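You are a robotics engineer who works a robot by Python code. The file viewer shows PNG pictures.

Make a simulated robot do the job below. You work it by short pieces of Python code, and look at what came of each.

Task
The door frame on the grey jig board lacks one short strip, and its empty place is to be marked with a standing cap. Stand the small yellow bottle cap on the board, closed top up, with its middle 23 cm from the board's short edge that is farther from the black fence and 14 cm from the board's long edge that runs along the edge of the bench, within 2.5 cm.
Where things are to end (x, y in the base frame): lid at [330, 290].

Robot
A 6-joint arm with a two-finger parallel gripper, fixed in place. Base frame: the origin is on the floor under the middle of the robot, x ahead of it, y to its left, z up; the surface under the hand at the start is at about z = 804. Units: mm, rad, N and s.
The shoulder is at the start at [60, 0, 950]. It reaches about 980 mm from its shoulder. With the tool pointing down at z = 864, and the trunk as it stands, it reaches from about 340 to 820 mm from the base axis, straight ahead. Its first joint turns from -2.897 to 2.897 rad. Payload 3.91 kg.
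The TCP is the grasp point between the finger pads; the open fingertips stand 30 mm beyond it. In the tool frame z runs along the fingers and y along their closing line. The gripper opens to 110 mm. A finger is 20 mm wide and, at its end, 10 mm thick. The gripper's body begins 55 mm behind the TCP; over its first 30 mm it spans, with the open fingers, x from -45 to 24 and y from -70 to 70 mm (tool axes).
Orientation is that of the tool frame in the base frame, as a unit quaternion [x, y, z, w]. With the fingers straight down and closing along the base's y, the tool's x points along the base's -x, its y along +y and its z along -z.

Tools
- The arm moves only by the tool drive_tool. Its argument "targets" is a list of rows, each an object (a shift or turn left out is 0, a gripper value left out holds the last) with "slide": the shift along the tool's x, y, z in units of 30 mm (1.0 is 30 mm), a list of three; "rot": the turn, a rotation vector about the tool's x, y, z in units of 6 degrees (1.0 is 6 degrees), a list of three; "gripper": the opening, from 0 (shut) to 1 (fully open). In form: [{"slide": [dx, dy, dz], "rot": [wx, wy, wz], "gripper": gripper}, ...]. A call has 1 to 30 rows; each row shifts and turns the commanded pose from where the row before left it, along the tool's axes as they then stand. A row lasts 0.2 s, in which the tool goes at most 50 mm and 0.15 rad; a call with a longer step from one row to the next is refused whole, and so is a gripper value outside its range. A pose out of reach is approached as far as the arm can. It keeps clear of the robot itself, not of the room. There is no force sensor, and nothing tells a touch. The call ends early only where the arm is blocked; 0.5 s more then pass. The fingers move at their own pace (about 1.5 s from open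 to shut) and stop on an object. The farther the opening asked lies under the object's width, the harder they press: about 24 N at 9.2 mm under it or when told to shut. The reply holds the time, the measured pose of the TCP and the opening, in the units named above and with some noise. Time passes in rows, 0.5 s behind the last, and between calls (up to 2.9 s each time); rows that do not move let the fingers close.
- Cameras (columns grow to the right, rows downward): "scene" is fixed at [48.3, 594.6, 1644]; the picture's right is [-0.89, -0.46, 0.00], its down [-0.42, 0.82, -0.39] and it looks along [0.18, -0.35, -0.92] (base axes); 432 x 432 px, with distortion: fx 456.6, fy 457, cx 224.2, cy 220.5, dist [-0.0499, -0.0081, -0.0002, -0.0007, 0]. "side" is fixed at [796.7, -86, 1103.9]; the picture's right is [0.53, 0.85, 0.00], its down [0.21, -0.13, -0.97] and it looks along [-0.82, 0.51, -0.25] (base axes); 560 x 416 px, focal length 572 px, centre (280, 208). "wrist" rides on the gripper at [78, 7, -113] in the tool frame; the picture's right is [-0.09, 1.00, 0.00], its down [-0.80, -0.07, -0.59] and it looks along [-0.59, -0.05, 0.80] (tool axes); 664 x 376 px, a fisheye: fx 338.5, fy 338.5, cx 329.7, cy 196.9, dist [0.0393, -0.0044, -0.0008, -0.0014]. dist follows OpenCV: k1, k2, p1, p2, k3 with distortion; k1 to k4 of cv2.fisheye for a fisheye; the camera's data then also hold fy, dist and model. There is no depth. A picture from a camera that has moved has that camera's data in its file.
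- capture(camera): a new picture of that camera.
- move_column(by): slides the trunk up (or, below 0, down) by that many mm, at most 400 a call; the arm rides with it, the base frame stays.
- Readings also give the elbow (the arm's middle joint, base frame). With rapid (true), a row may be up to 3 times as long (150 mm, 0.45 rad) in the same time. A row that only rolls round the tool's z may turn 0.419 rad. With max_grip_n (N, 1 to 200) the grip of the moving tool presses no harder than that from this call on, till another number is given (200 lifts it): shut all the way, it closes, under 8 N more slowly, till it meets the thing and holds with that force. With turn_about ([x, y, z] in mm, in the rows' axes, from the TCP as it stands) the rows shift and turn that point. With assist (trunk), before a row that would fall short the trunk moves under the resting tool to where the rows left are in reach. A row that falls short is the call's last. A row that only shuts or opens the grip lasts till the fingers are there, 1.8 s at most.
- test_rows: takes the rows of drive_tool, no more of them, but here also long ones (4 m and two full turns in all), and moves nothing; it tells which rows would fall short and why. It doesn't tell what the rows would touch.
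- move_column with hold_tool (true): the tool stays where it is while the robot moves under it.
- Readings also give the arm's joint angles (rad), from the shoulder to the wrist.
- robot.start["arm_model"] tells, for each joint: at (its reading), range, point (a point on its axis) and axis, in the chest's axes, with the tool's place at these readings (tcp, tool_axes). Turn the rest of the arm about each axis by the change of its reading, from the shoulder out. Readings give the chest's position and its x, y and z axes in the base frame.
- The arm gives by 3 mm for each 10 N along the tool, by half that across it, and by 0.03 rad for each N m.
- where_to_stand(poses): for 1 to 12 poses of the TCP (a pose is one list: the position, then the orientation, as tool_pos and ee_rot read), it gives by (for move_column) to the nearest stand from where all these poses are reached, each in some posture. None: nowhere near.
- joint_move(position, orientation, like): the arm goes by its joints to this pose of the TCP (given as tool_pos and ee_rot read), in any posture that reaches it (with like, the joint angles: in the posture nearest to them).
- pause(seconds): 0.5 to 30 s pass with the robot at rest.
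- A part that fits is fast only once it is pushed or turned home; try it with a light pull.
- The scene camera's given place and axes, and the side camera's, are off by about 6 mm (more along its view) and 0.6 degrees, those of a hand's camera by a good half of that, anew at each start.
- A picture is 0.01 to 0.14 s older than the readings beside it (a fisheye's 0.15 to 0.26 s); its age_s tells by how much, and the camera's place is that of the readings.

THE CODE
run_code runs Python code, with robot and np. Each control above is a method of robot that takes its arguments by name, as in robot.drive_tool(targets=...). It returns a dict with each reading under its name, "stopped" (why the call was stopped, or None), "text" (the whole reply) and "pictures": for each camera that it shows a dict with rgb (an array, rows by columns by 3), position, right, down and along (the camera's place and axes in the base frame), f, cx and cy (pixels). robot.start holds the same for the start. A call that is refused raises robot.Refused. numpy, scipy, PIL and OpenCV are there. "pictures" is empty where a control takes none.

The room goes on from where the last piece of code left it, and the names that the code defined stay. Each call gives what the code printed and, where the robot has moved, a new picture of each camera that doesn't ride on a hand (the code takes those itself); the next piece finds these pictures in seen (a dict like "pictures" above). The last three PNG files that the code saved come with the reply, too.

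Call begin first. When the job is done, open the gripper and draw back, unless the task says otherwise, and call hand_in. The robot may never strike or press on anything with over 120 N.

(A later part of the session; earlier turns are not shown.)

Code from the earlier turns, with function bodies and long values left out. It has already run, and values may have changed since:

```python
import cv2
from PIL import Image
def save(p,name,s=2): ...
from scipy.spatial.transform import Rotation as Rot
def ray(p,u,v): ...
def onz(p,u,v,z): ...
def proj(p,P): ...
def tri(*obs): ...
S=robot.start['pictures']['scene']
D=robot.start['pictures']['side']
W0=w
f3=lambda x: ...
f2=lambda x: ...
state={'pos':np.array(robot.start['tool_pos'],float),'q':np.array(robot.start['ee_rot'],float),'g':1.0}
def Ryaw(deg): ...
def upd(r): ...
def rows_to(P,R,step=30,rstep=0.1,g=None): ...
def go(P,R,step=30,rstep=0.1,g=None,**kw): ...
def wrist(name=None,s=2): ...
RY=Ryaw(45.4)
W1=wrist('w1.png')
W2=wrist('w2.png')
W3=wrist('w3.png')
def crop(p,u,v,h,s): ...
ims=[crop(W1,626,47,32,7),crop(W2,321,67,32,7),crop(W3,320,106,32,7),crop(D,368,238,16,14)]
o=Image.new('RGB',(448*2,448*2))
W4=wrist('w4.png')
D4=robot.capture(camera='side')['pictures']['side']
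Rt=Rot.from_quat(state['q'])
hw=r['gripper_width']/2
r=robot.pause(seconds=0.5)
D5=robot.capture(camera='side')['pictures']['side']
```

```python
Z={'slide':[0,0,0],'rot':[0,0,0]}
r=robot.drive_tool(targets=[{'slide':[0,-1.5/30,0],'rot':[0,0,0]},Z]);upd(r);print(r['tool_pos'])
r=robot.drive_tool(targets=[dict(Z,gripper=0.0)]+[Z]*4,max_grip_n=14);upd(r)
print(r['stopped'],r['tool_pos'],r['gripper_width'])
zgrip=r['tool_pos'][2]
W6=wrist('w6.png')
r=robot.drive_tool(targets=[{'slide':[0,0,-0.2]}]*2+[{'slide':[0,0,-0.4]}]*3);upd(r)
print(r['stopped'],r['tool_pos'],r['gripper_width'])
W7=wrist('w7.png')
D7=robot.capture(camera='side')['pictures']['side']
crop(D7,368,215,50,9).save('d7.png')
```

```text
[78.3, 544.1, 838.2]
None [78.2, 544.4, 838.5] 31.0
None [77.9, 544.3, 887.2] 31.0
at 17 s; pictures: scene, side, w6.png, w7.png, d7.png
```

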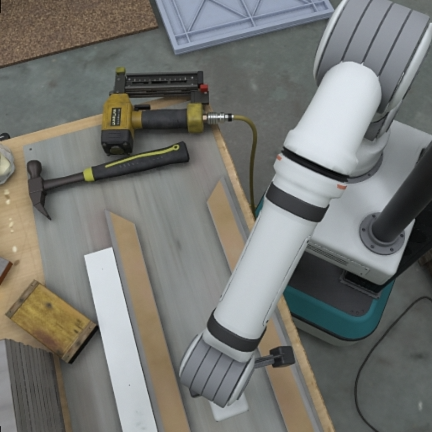

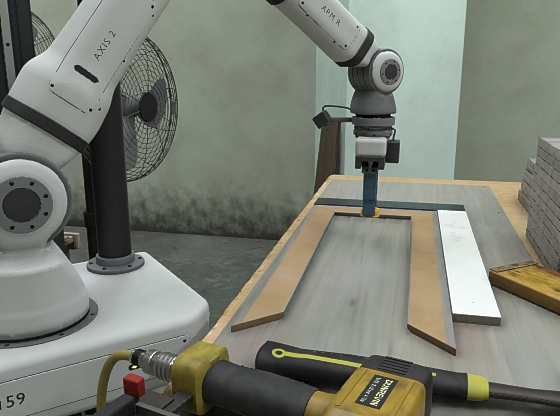

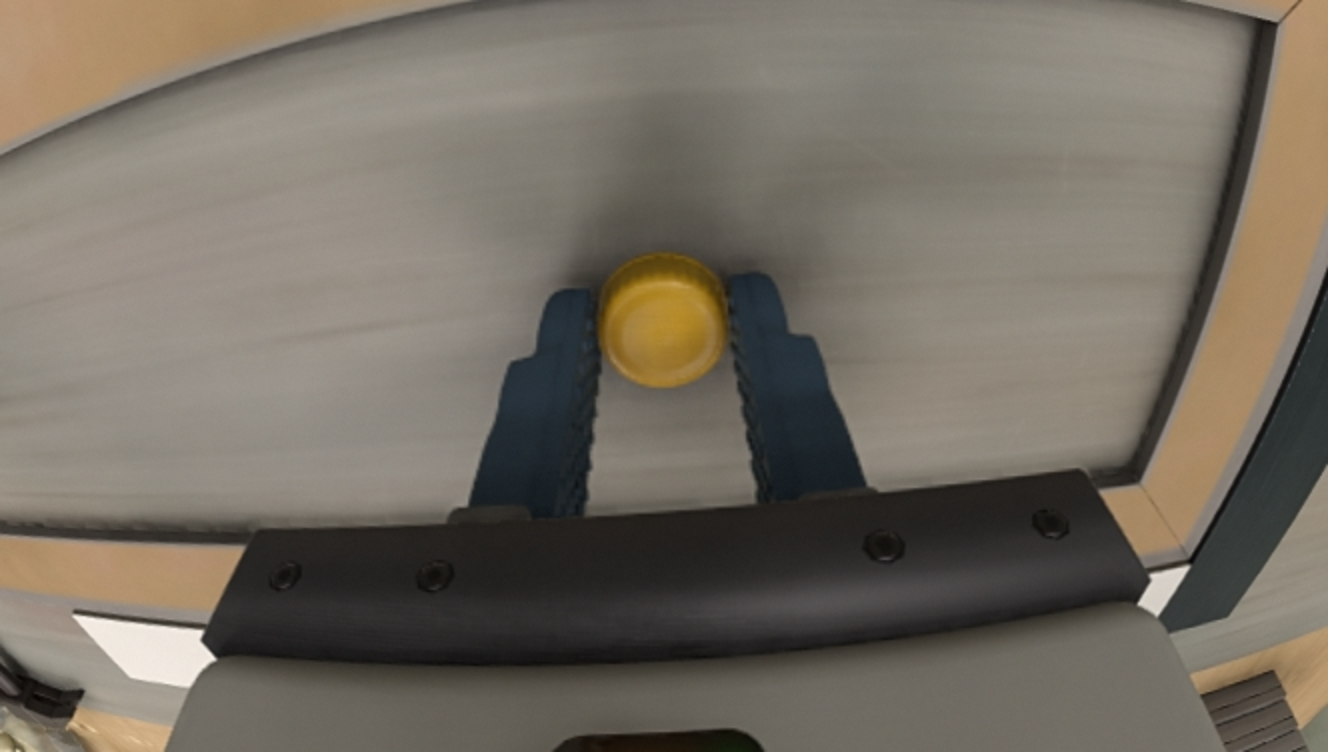

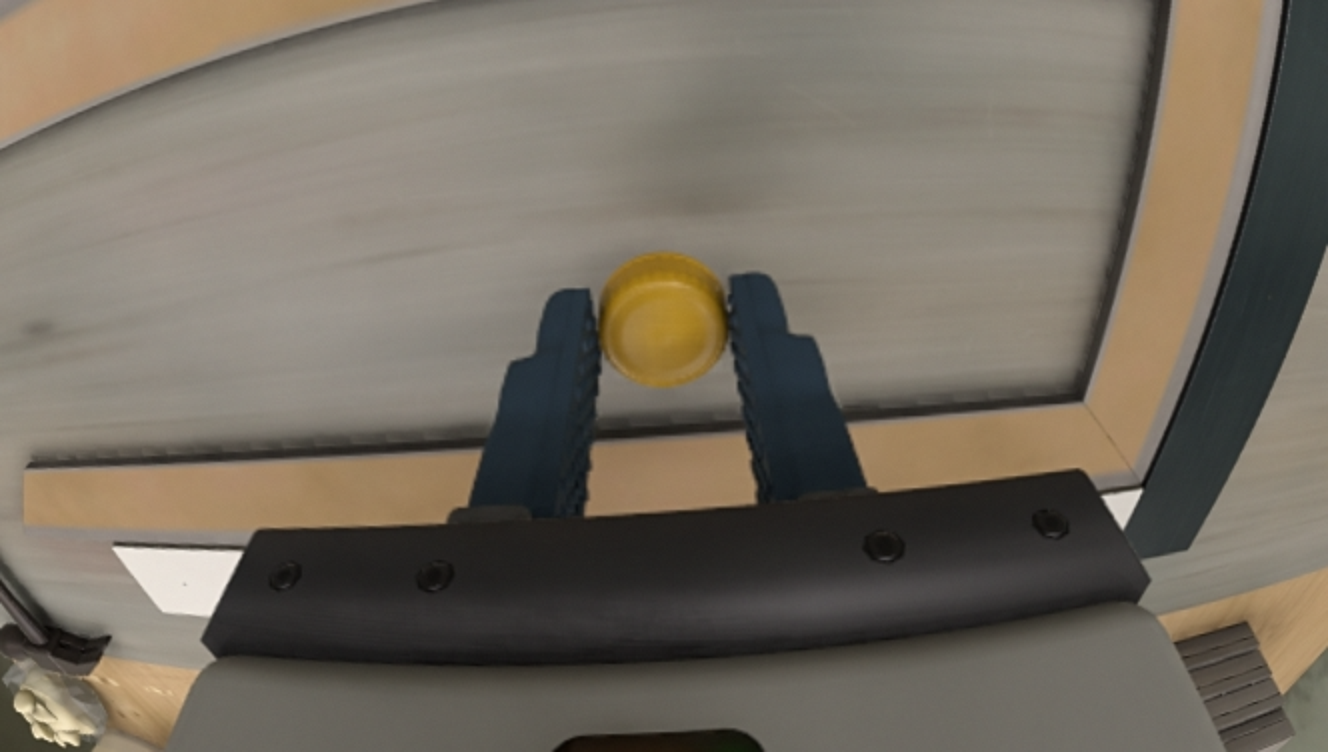

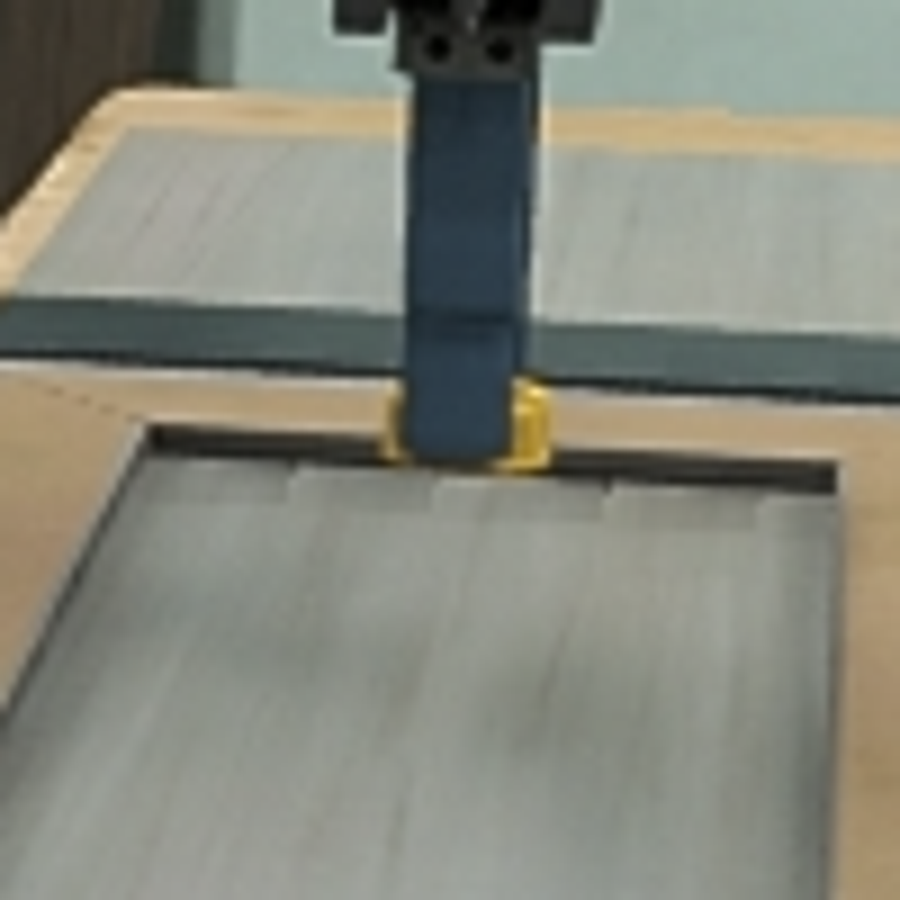

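```python
r=go([78,544,930],RY,step=15)
r=go([332,292,930],RY,step=20)
r=robot.pause(seconds=0.5);upd(r);print(r['tool_pos'],r['gripper_width'])
W8=wrist('w8.png')
# top-down rectified view of the board plane from the first scene picture and from the wrist pictures
eu=np.array([-0.712,0.702,0]);eu/=np.linalg.norm(eu);ev=np.array([eu[1],-eu[0],0])
def rect(p,z=804,u0=-330,u1=170,v0=250,v1=800,s=1.5):
    us=np.arange(u0,u1,1/s);vs=np.arange(v0,v1,1/s)
    U,V=np.meshgrid(us,vs)
    P=U[...,None]*eu+V[...,None]*ev+np.array([0,0,z])
    uv=proj(p,P.reshape(-1,3)).reshape(U.shape+(2,)).astype(np.float32)
    im=cv2.remap(np.asarray(p['rgb']).astype(np.uint8),uv[...,0],uv[...,1],cv2.INTER_CUBIC)
    g=np.array([330,290,0.]);c=(int(round((g@eu-u0)*s)),int(round((g@ev-v0)*s)))
    cv2.circle(im,c,int(25*s),(255,0,0),1);cv2.drawMarker(im,c,(255,0,0),cv2.MARKER_CROSS,10,1)
    cv2.line(im,(c[0]-int(230*s),0),(c[0]-int(230*s),im.shape[0]),(0,255,255),1)
    cv2.line(im,(0,c[1]-int(140*s)),(im.shape[1],c[1]-int(140*s)),(0,255,255),1)
    return im
Image.fromarray(np.hstack([rect(S),rect(W0)])).save('rect.png')
Image.fromarray(np.hstack([rect(W1),rect(W2)])).save('rect2.png')
```

```text
stopped None pos [79.3, 543.9, 928.3] q [-0.386, 0.922, -0.001, 0.001] w 31.0 ang err 0.17
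stopped None pos [331.9, 292.6, 932.1] q [-0.386, 0.922, 0.0, 0.001] w 31.0 ang err 0.12
[331.5, 293.1, 932.1] 31.0
at 23 s; pictures: scene, side, w8.png, rect.png, rect2.png
```

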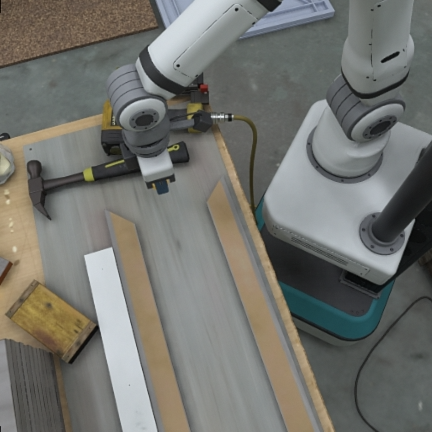

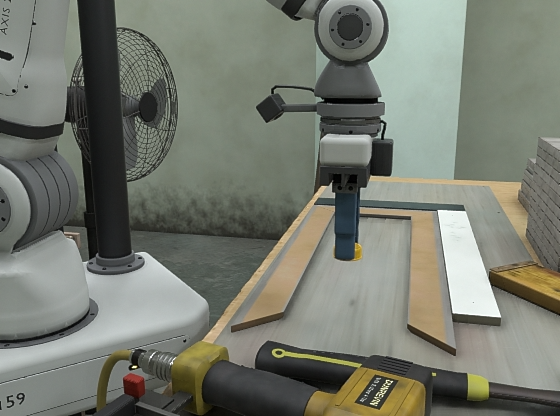

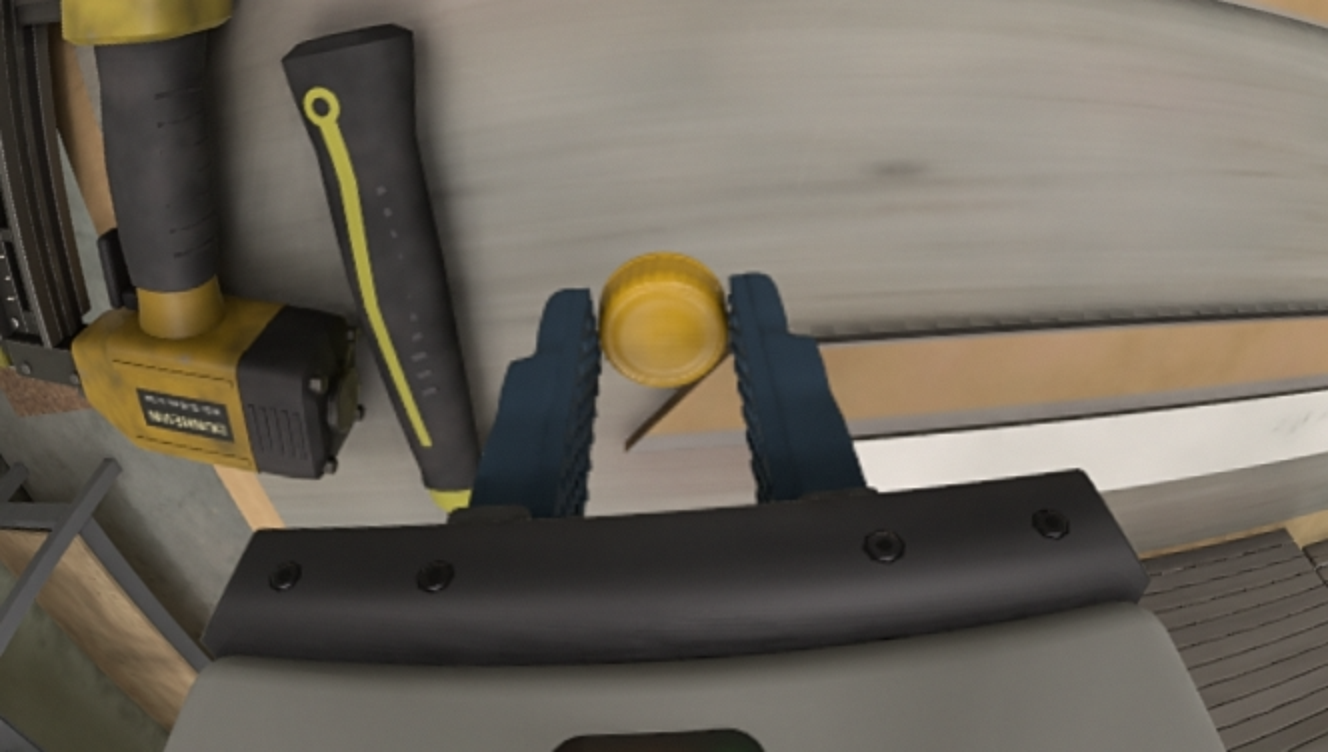

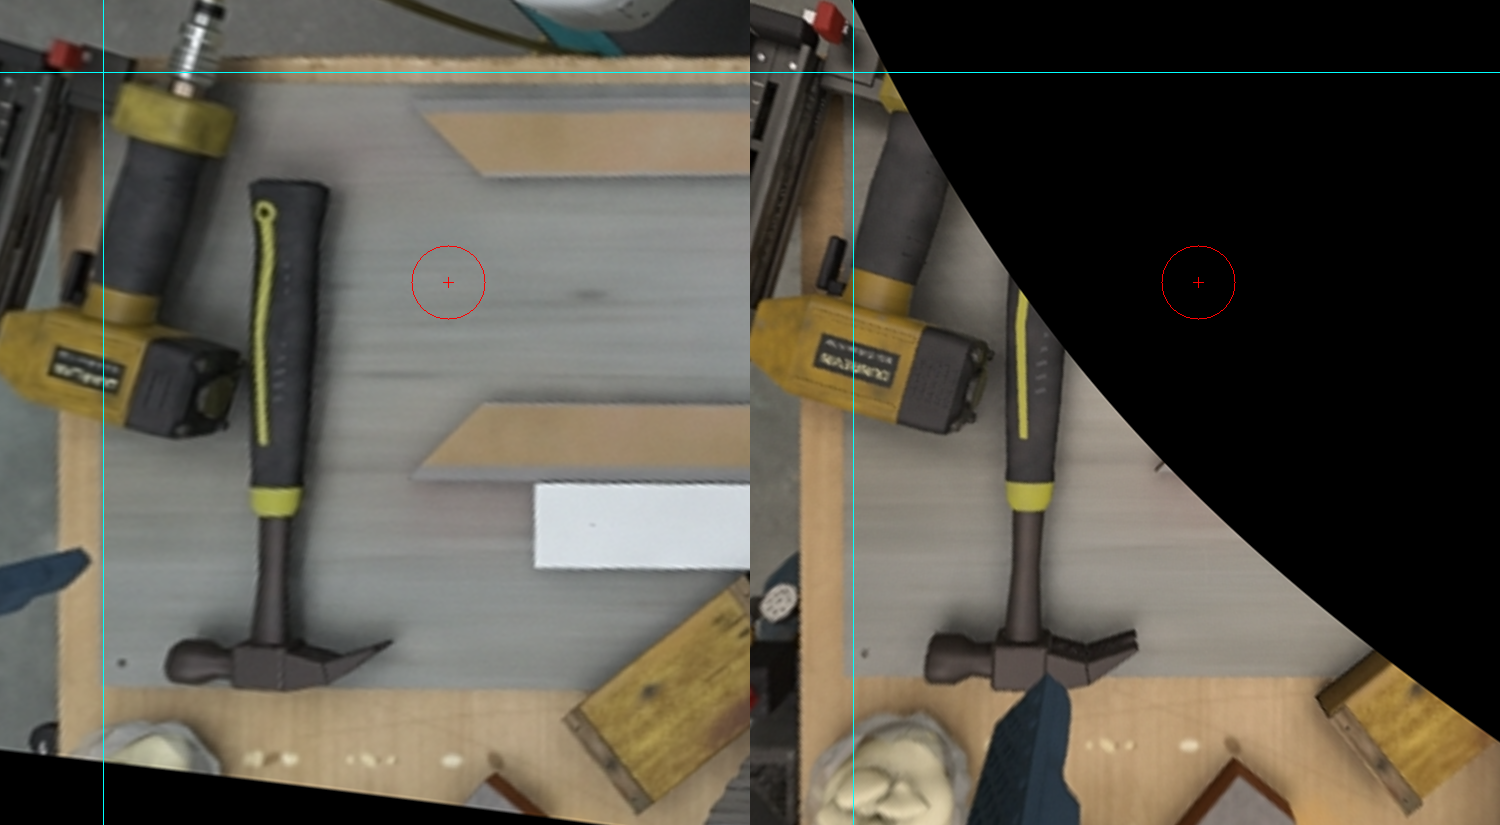

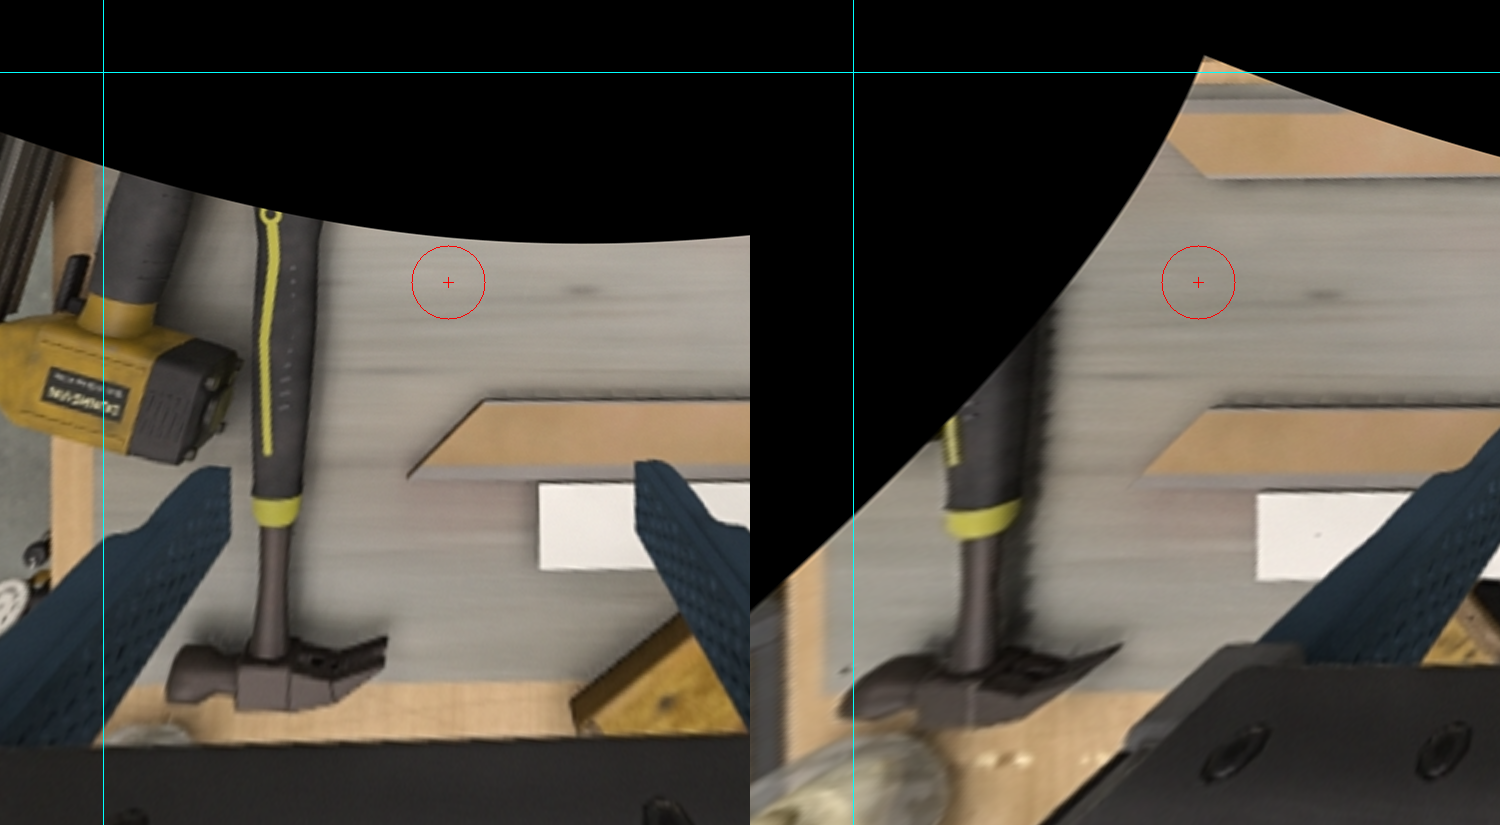

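```python
r=go([333.5,291,852],RY,step=10)
r=robot.pause(seconds=0.5);upd(r);print(r['tool_pos'])
dz=state['pos'][2]-(zgrip+2.0)
r=robot.drive_tool(targets=[{'slide':[0,0,dz/5/30]}]*5+[Z]);upd(r);print(r['stopped'],r['tool_pos'],r['ee_rot'],r['gripper_width'])
W9=wrist('w9.png')
D9=robot.capture(camera='side')['pictures']['side']
crop(D9,346,305,50,9).save('d9.png')
```

```text
stopped None pos [332.9, 289.8, 851.5] q [-0.385, 0.923, 0.0, 0.001] w 31.0 ang err 0.16
[332.7, 289.9, 851.6]
None [333.3, 290.9, 840.2] [-0.386, 0.922, 0.0, 0.001] 31.0
at 27 s; pictures: scene, side, w9.png, d9.png
```

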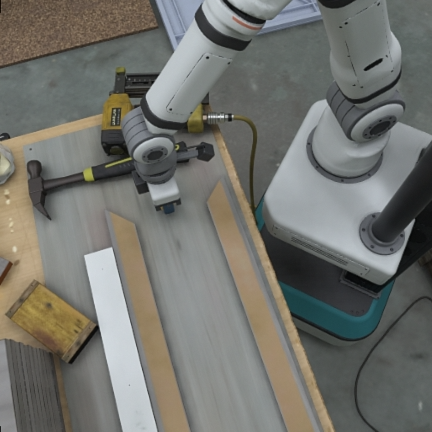

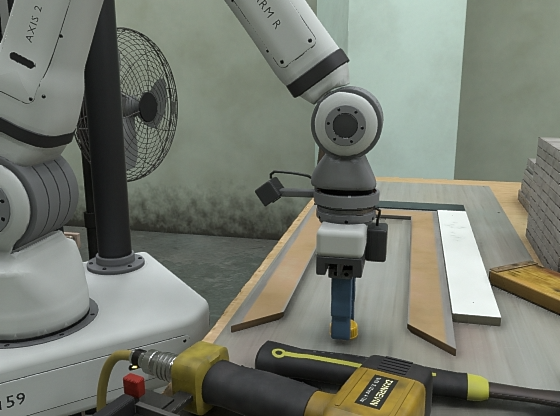

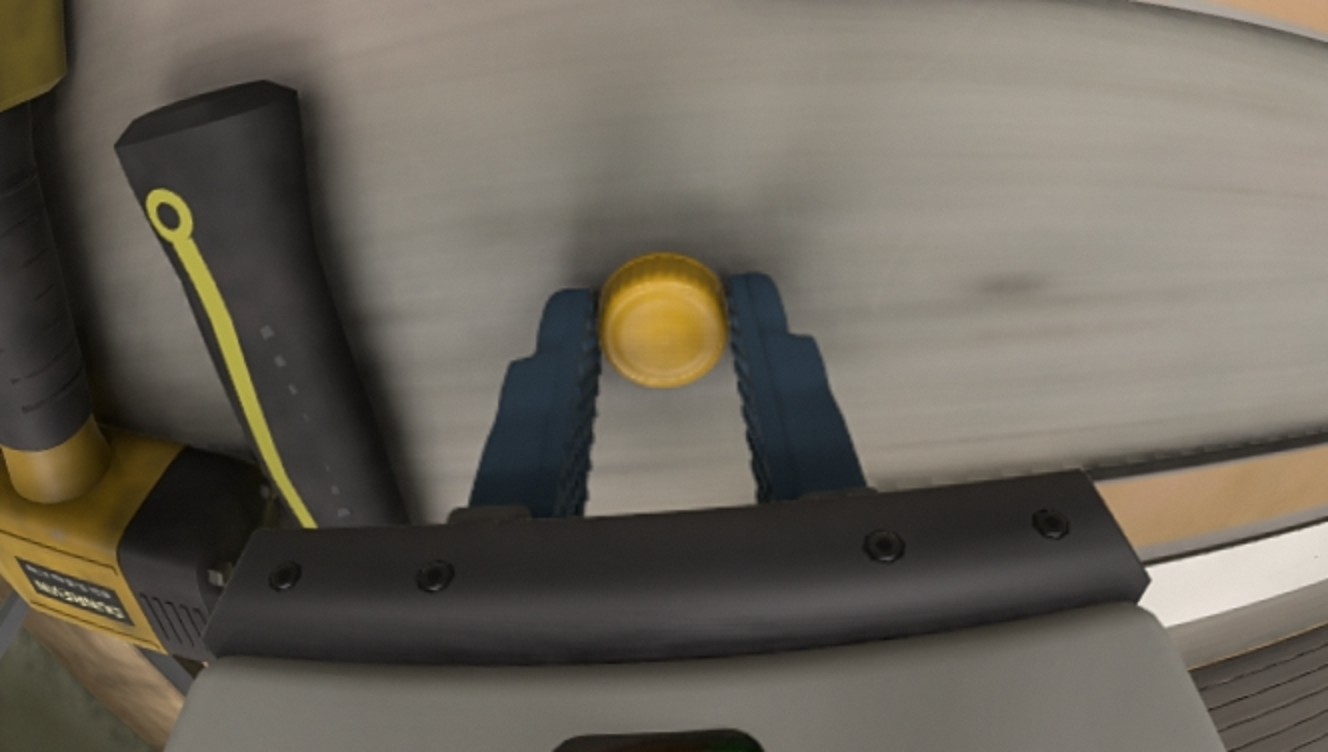

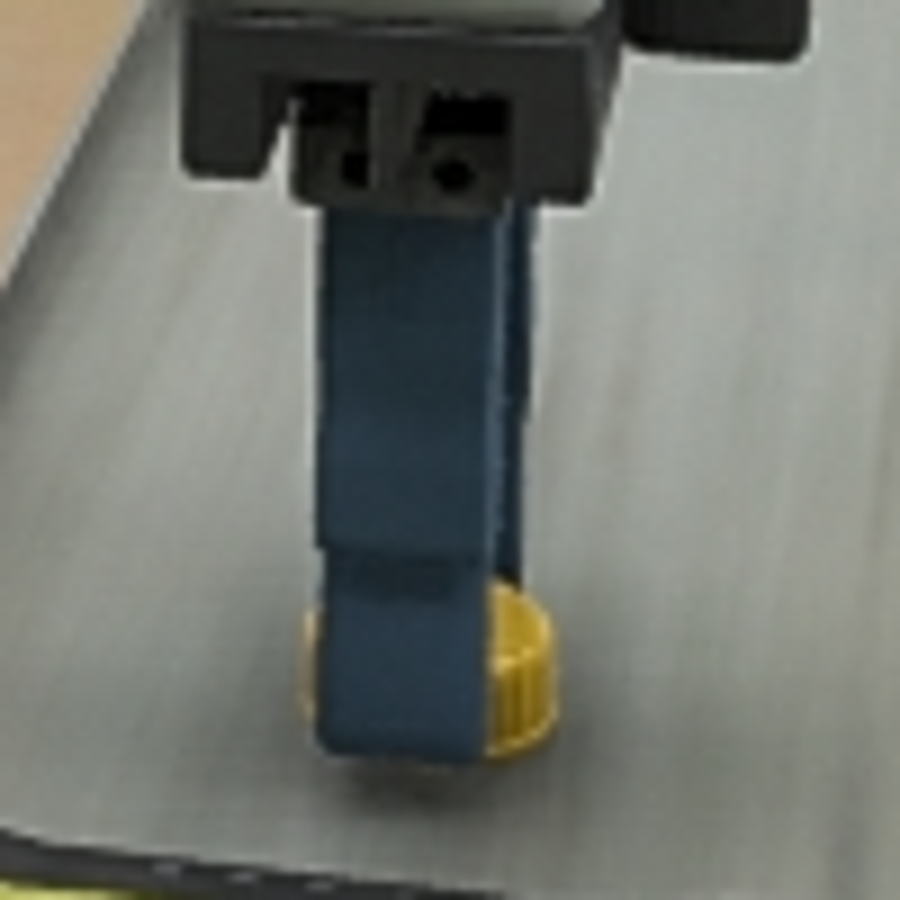

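```python
r=robot.drive_tool(targets=[{'slide':[0,0,1.3/30]}]*2+[Z,Z]);upd(r);print(r['stopped'],r['tool_pos'],r['gripper_width'])
r=robot.drive_tool(targets=[dict(Z,gripper=0.36),dict(Z,gripper=0.55),Z,Z]);upd(r);print(r['stopped'],r['tool_pos'],r['gripper_width'])
W10=wrist('w10.png')
assert r['gripper_width']>50
r=robot.drive_tool(targets=[{'slide':[0,0,-0.2]}]*3+[{'slide':[0,0,-0.6]}]*4+[Z]);upd(r);print(r['stopped'],r['tool_pos'],r['gripper_width'])
W11=wrist('w11.png')
```

```text
None [331.7, 289.6, 839.8] 31.0
None [332.0, 289.7, 836.6] 60.2
None [331.5, 290.3, 928.5] 60.2
at 31 s; pictures: scene, side, w10.png, w11.png
```

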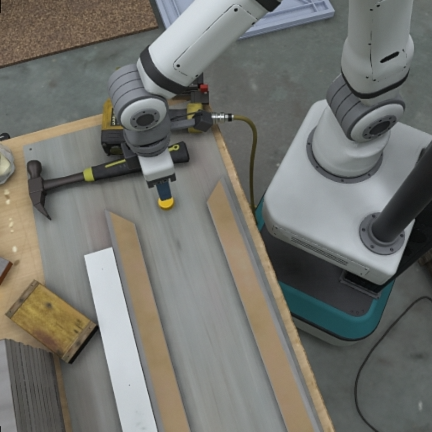

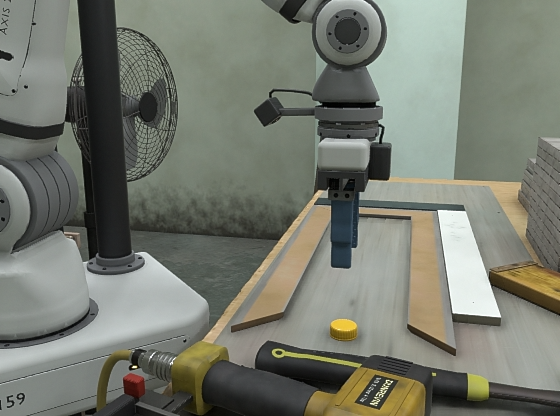

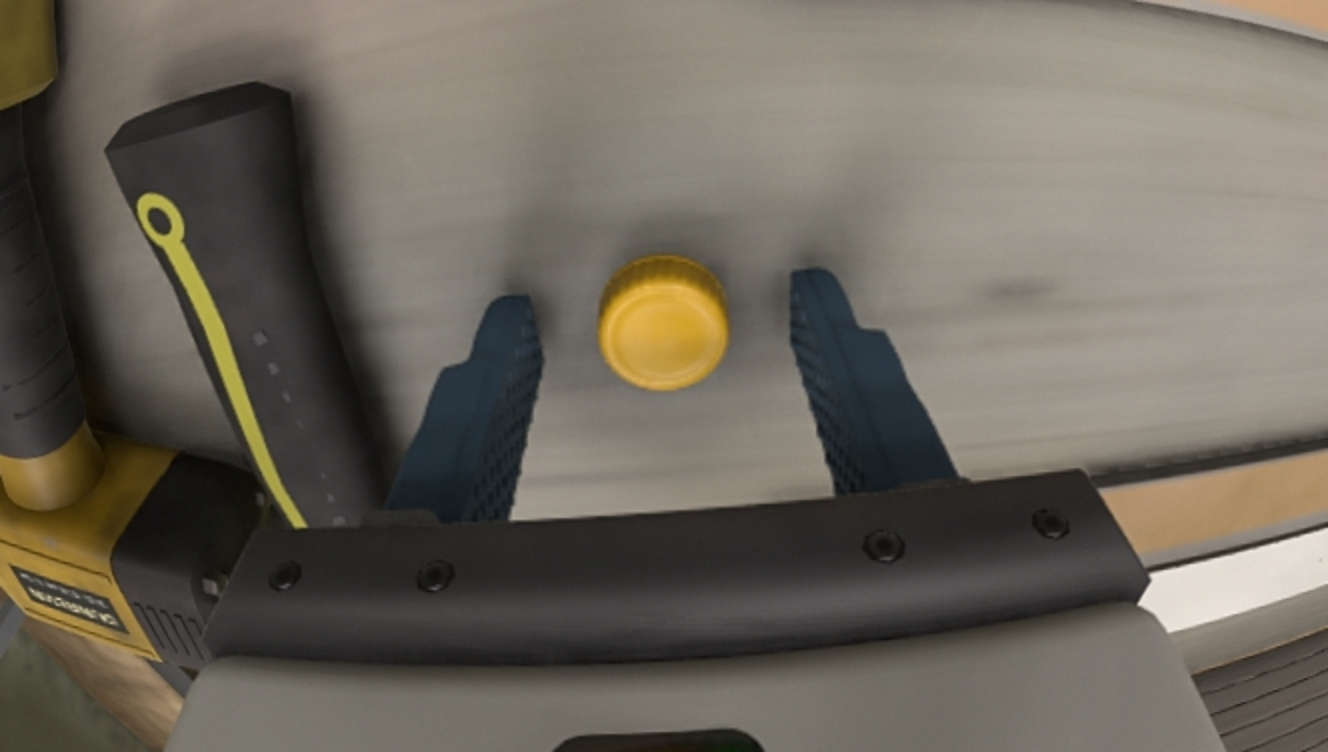

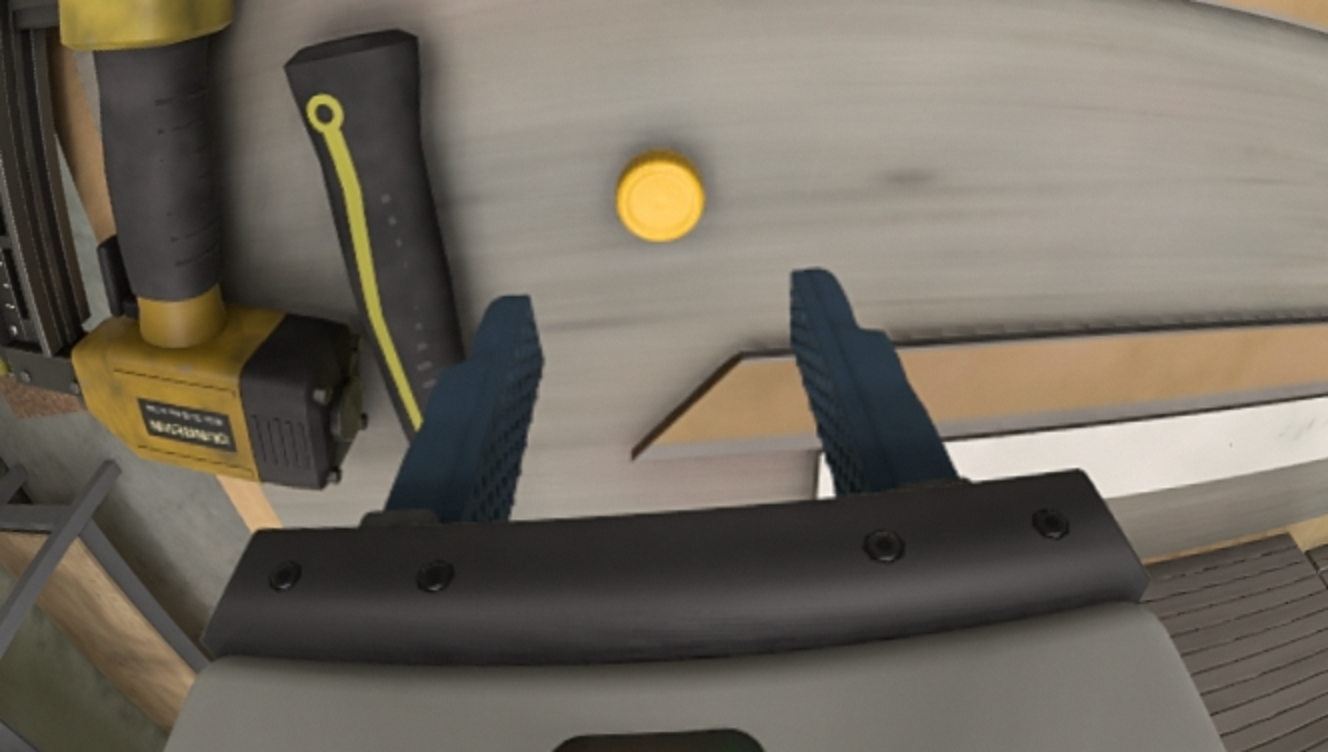

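```python
r=go([332,290,1049],RY,step=25,g=1.0)
r=go([482,272,1049],Ryaw(0),step=25,g=1.0)
robot.pause(seconds=1.0)
S2=robot.capture(camera='scene')['pictures']['scene'];D2=robot.capture(camera='side')['pictures']['side']
def blob(p,P,h=14):
    u,v=proj(p,P)[0].round().astype(int)
    im=np.asarray(p['rgb']).astype(int)[v-h:v+h,u-h:u+h]
    m=(im[...,0]-im[...,2]>70)
    ys,xs=np.nonzero(m);return xs.mean()+u-h,ys.mean()+v-h
a=blob(S2,[331,290,811]);b=blob(D2,[331,290,811],22)
C=onz(S2,*a,811);print('scene',C,'tri',tri((S2,*a),(D2,*b)),'wrist',onz(W11,f2(660),f2(201),817))
sh=np.array([onz(S,f3(u),f3(v),804) for u,v in [(71,437),(190,403),(300,378)]])
lg=np.array([onz(S,f3(u),f3(v),804) for u,v in [(640,400),(680,500),(800,830),(975,1290)]])
print('from short edge',C@eu-(sh@eu).mean(),'from long edge',C@ev-(lg@ev).mean())
Image.fromarray(np.hstack([rect(S),rect(S2)])).save('rect.png')
```

```text
stopped None pos [333.4, 290.8, 1048.5] q [-0.386, 0.922, 0.0, 0.001] w 109.9 ang err 0.12
stopped None pos [481.0, 270.2, 1048.5] q [0.001, 1.0, 0.001, -0.004] w 109.9 ang err 0.49
scene [335.49141085 294.90184485 811.        ] tri (array([333.44039041, 292.76112368, 811.50258955]), [np.float64(2.981143163882788), np.float64(2.981143163882721)]) wrist [334.28242614 293.28630861 817.        ]
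from short edge 229.99687944011677 from long edge 141.7901629872909
at 36 s; pictures: scene, side, rect.png
```

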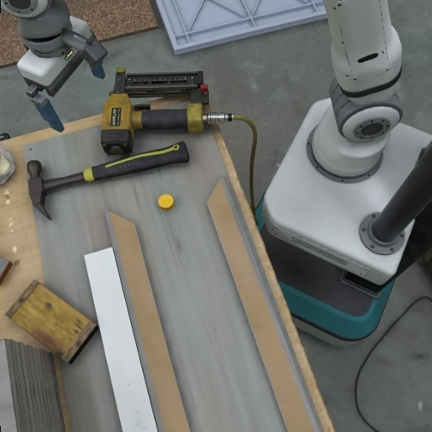

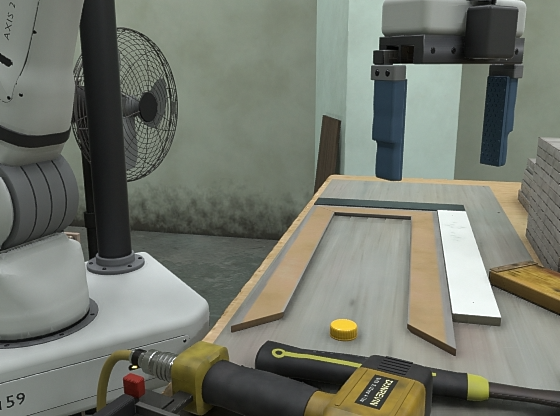

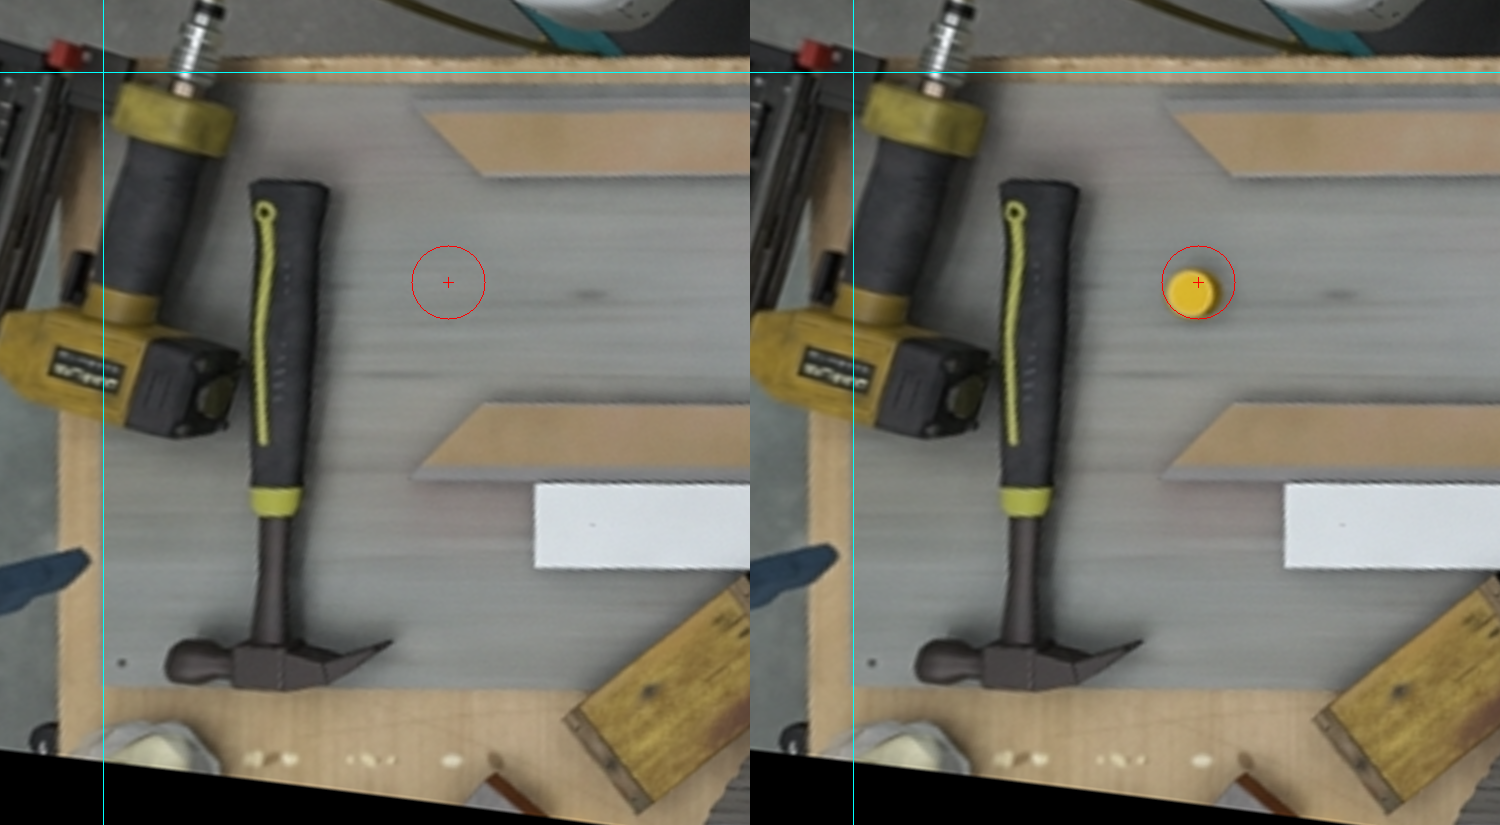

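Request:
hand_in()

```text
Handed in.
```

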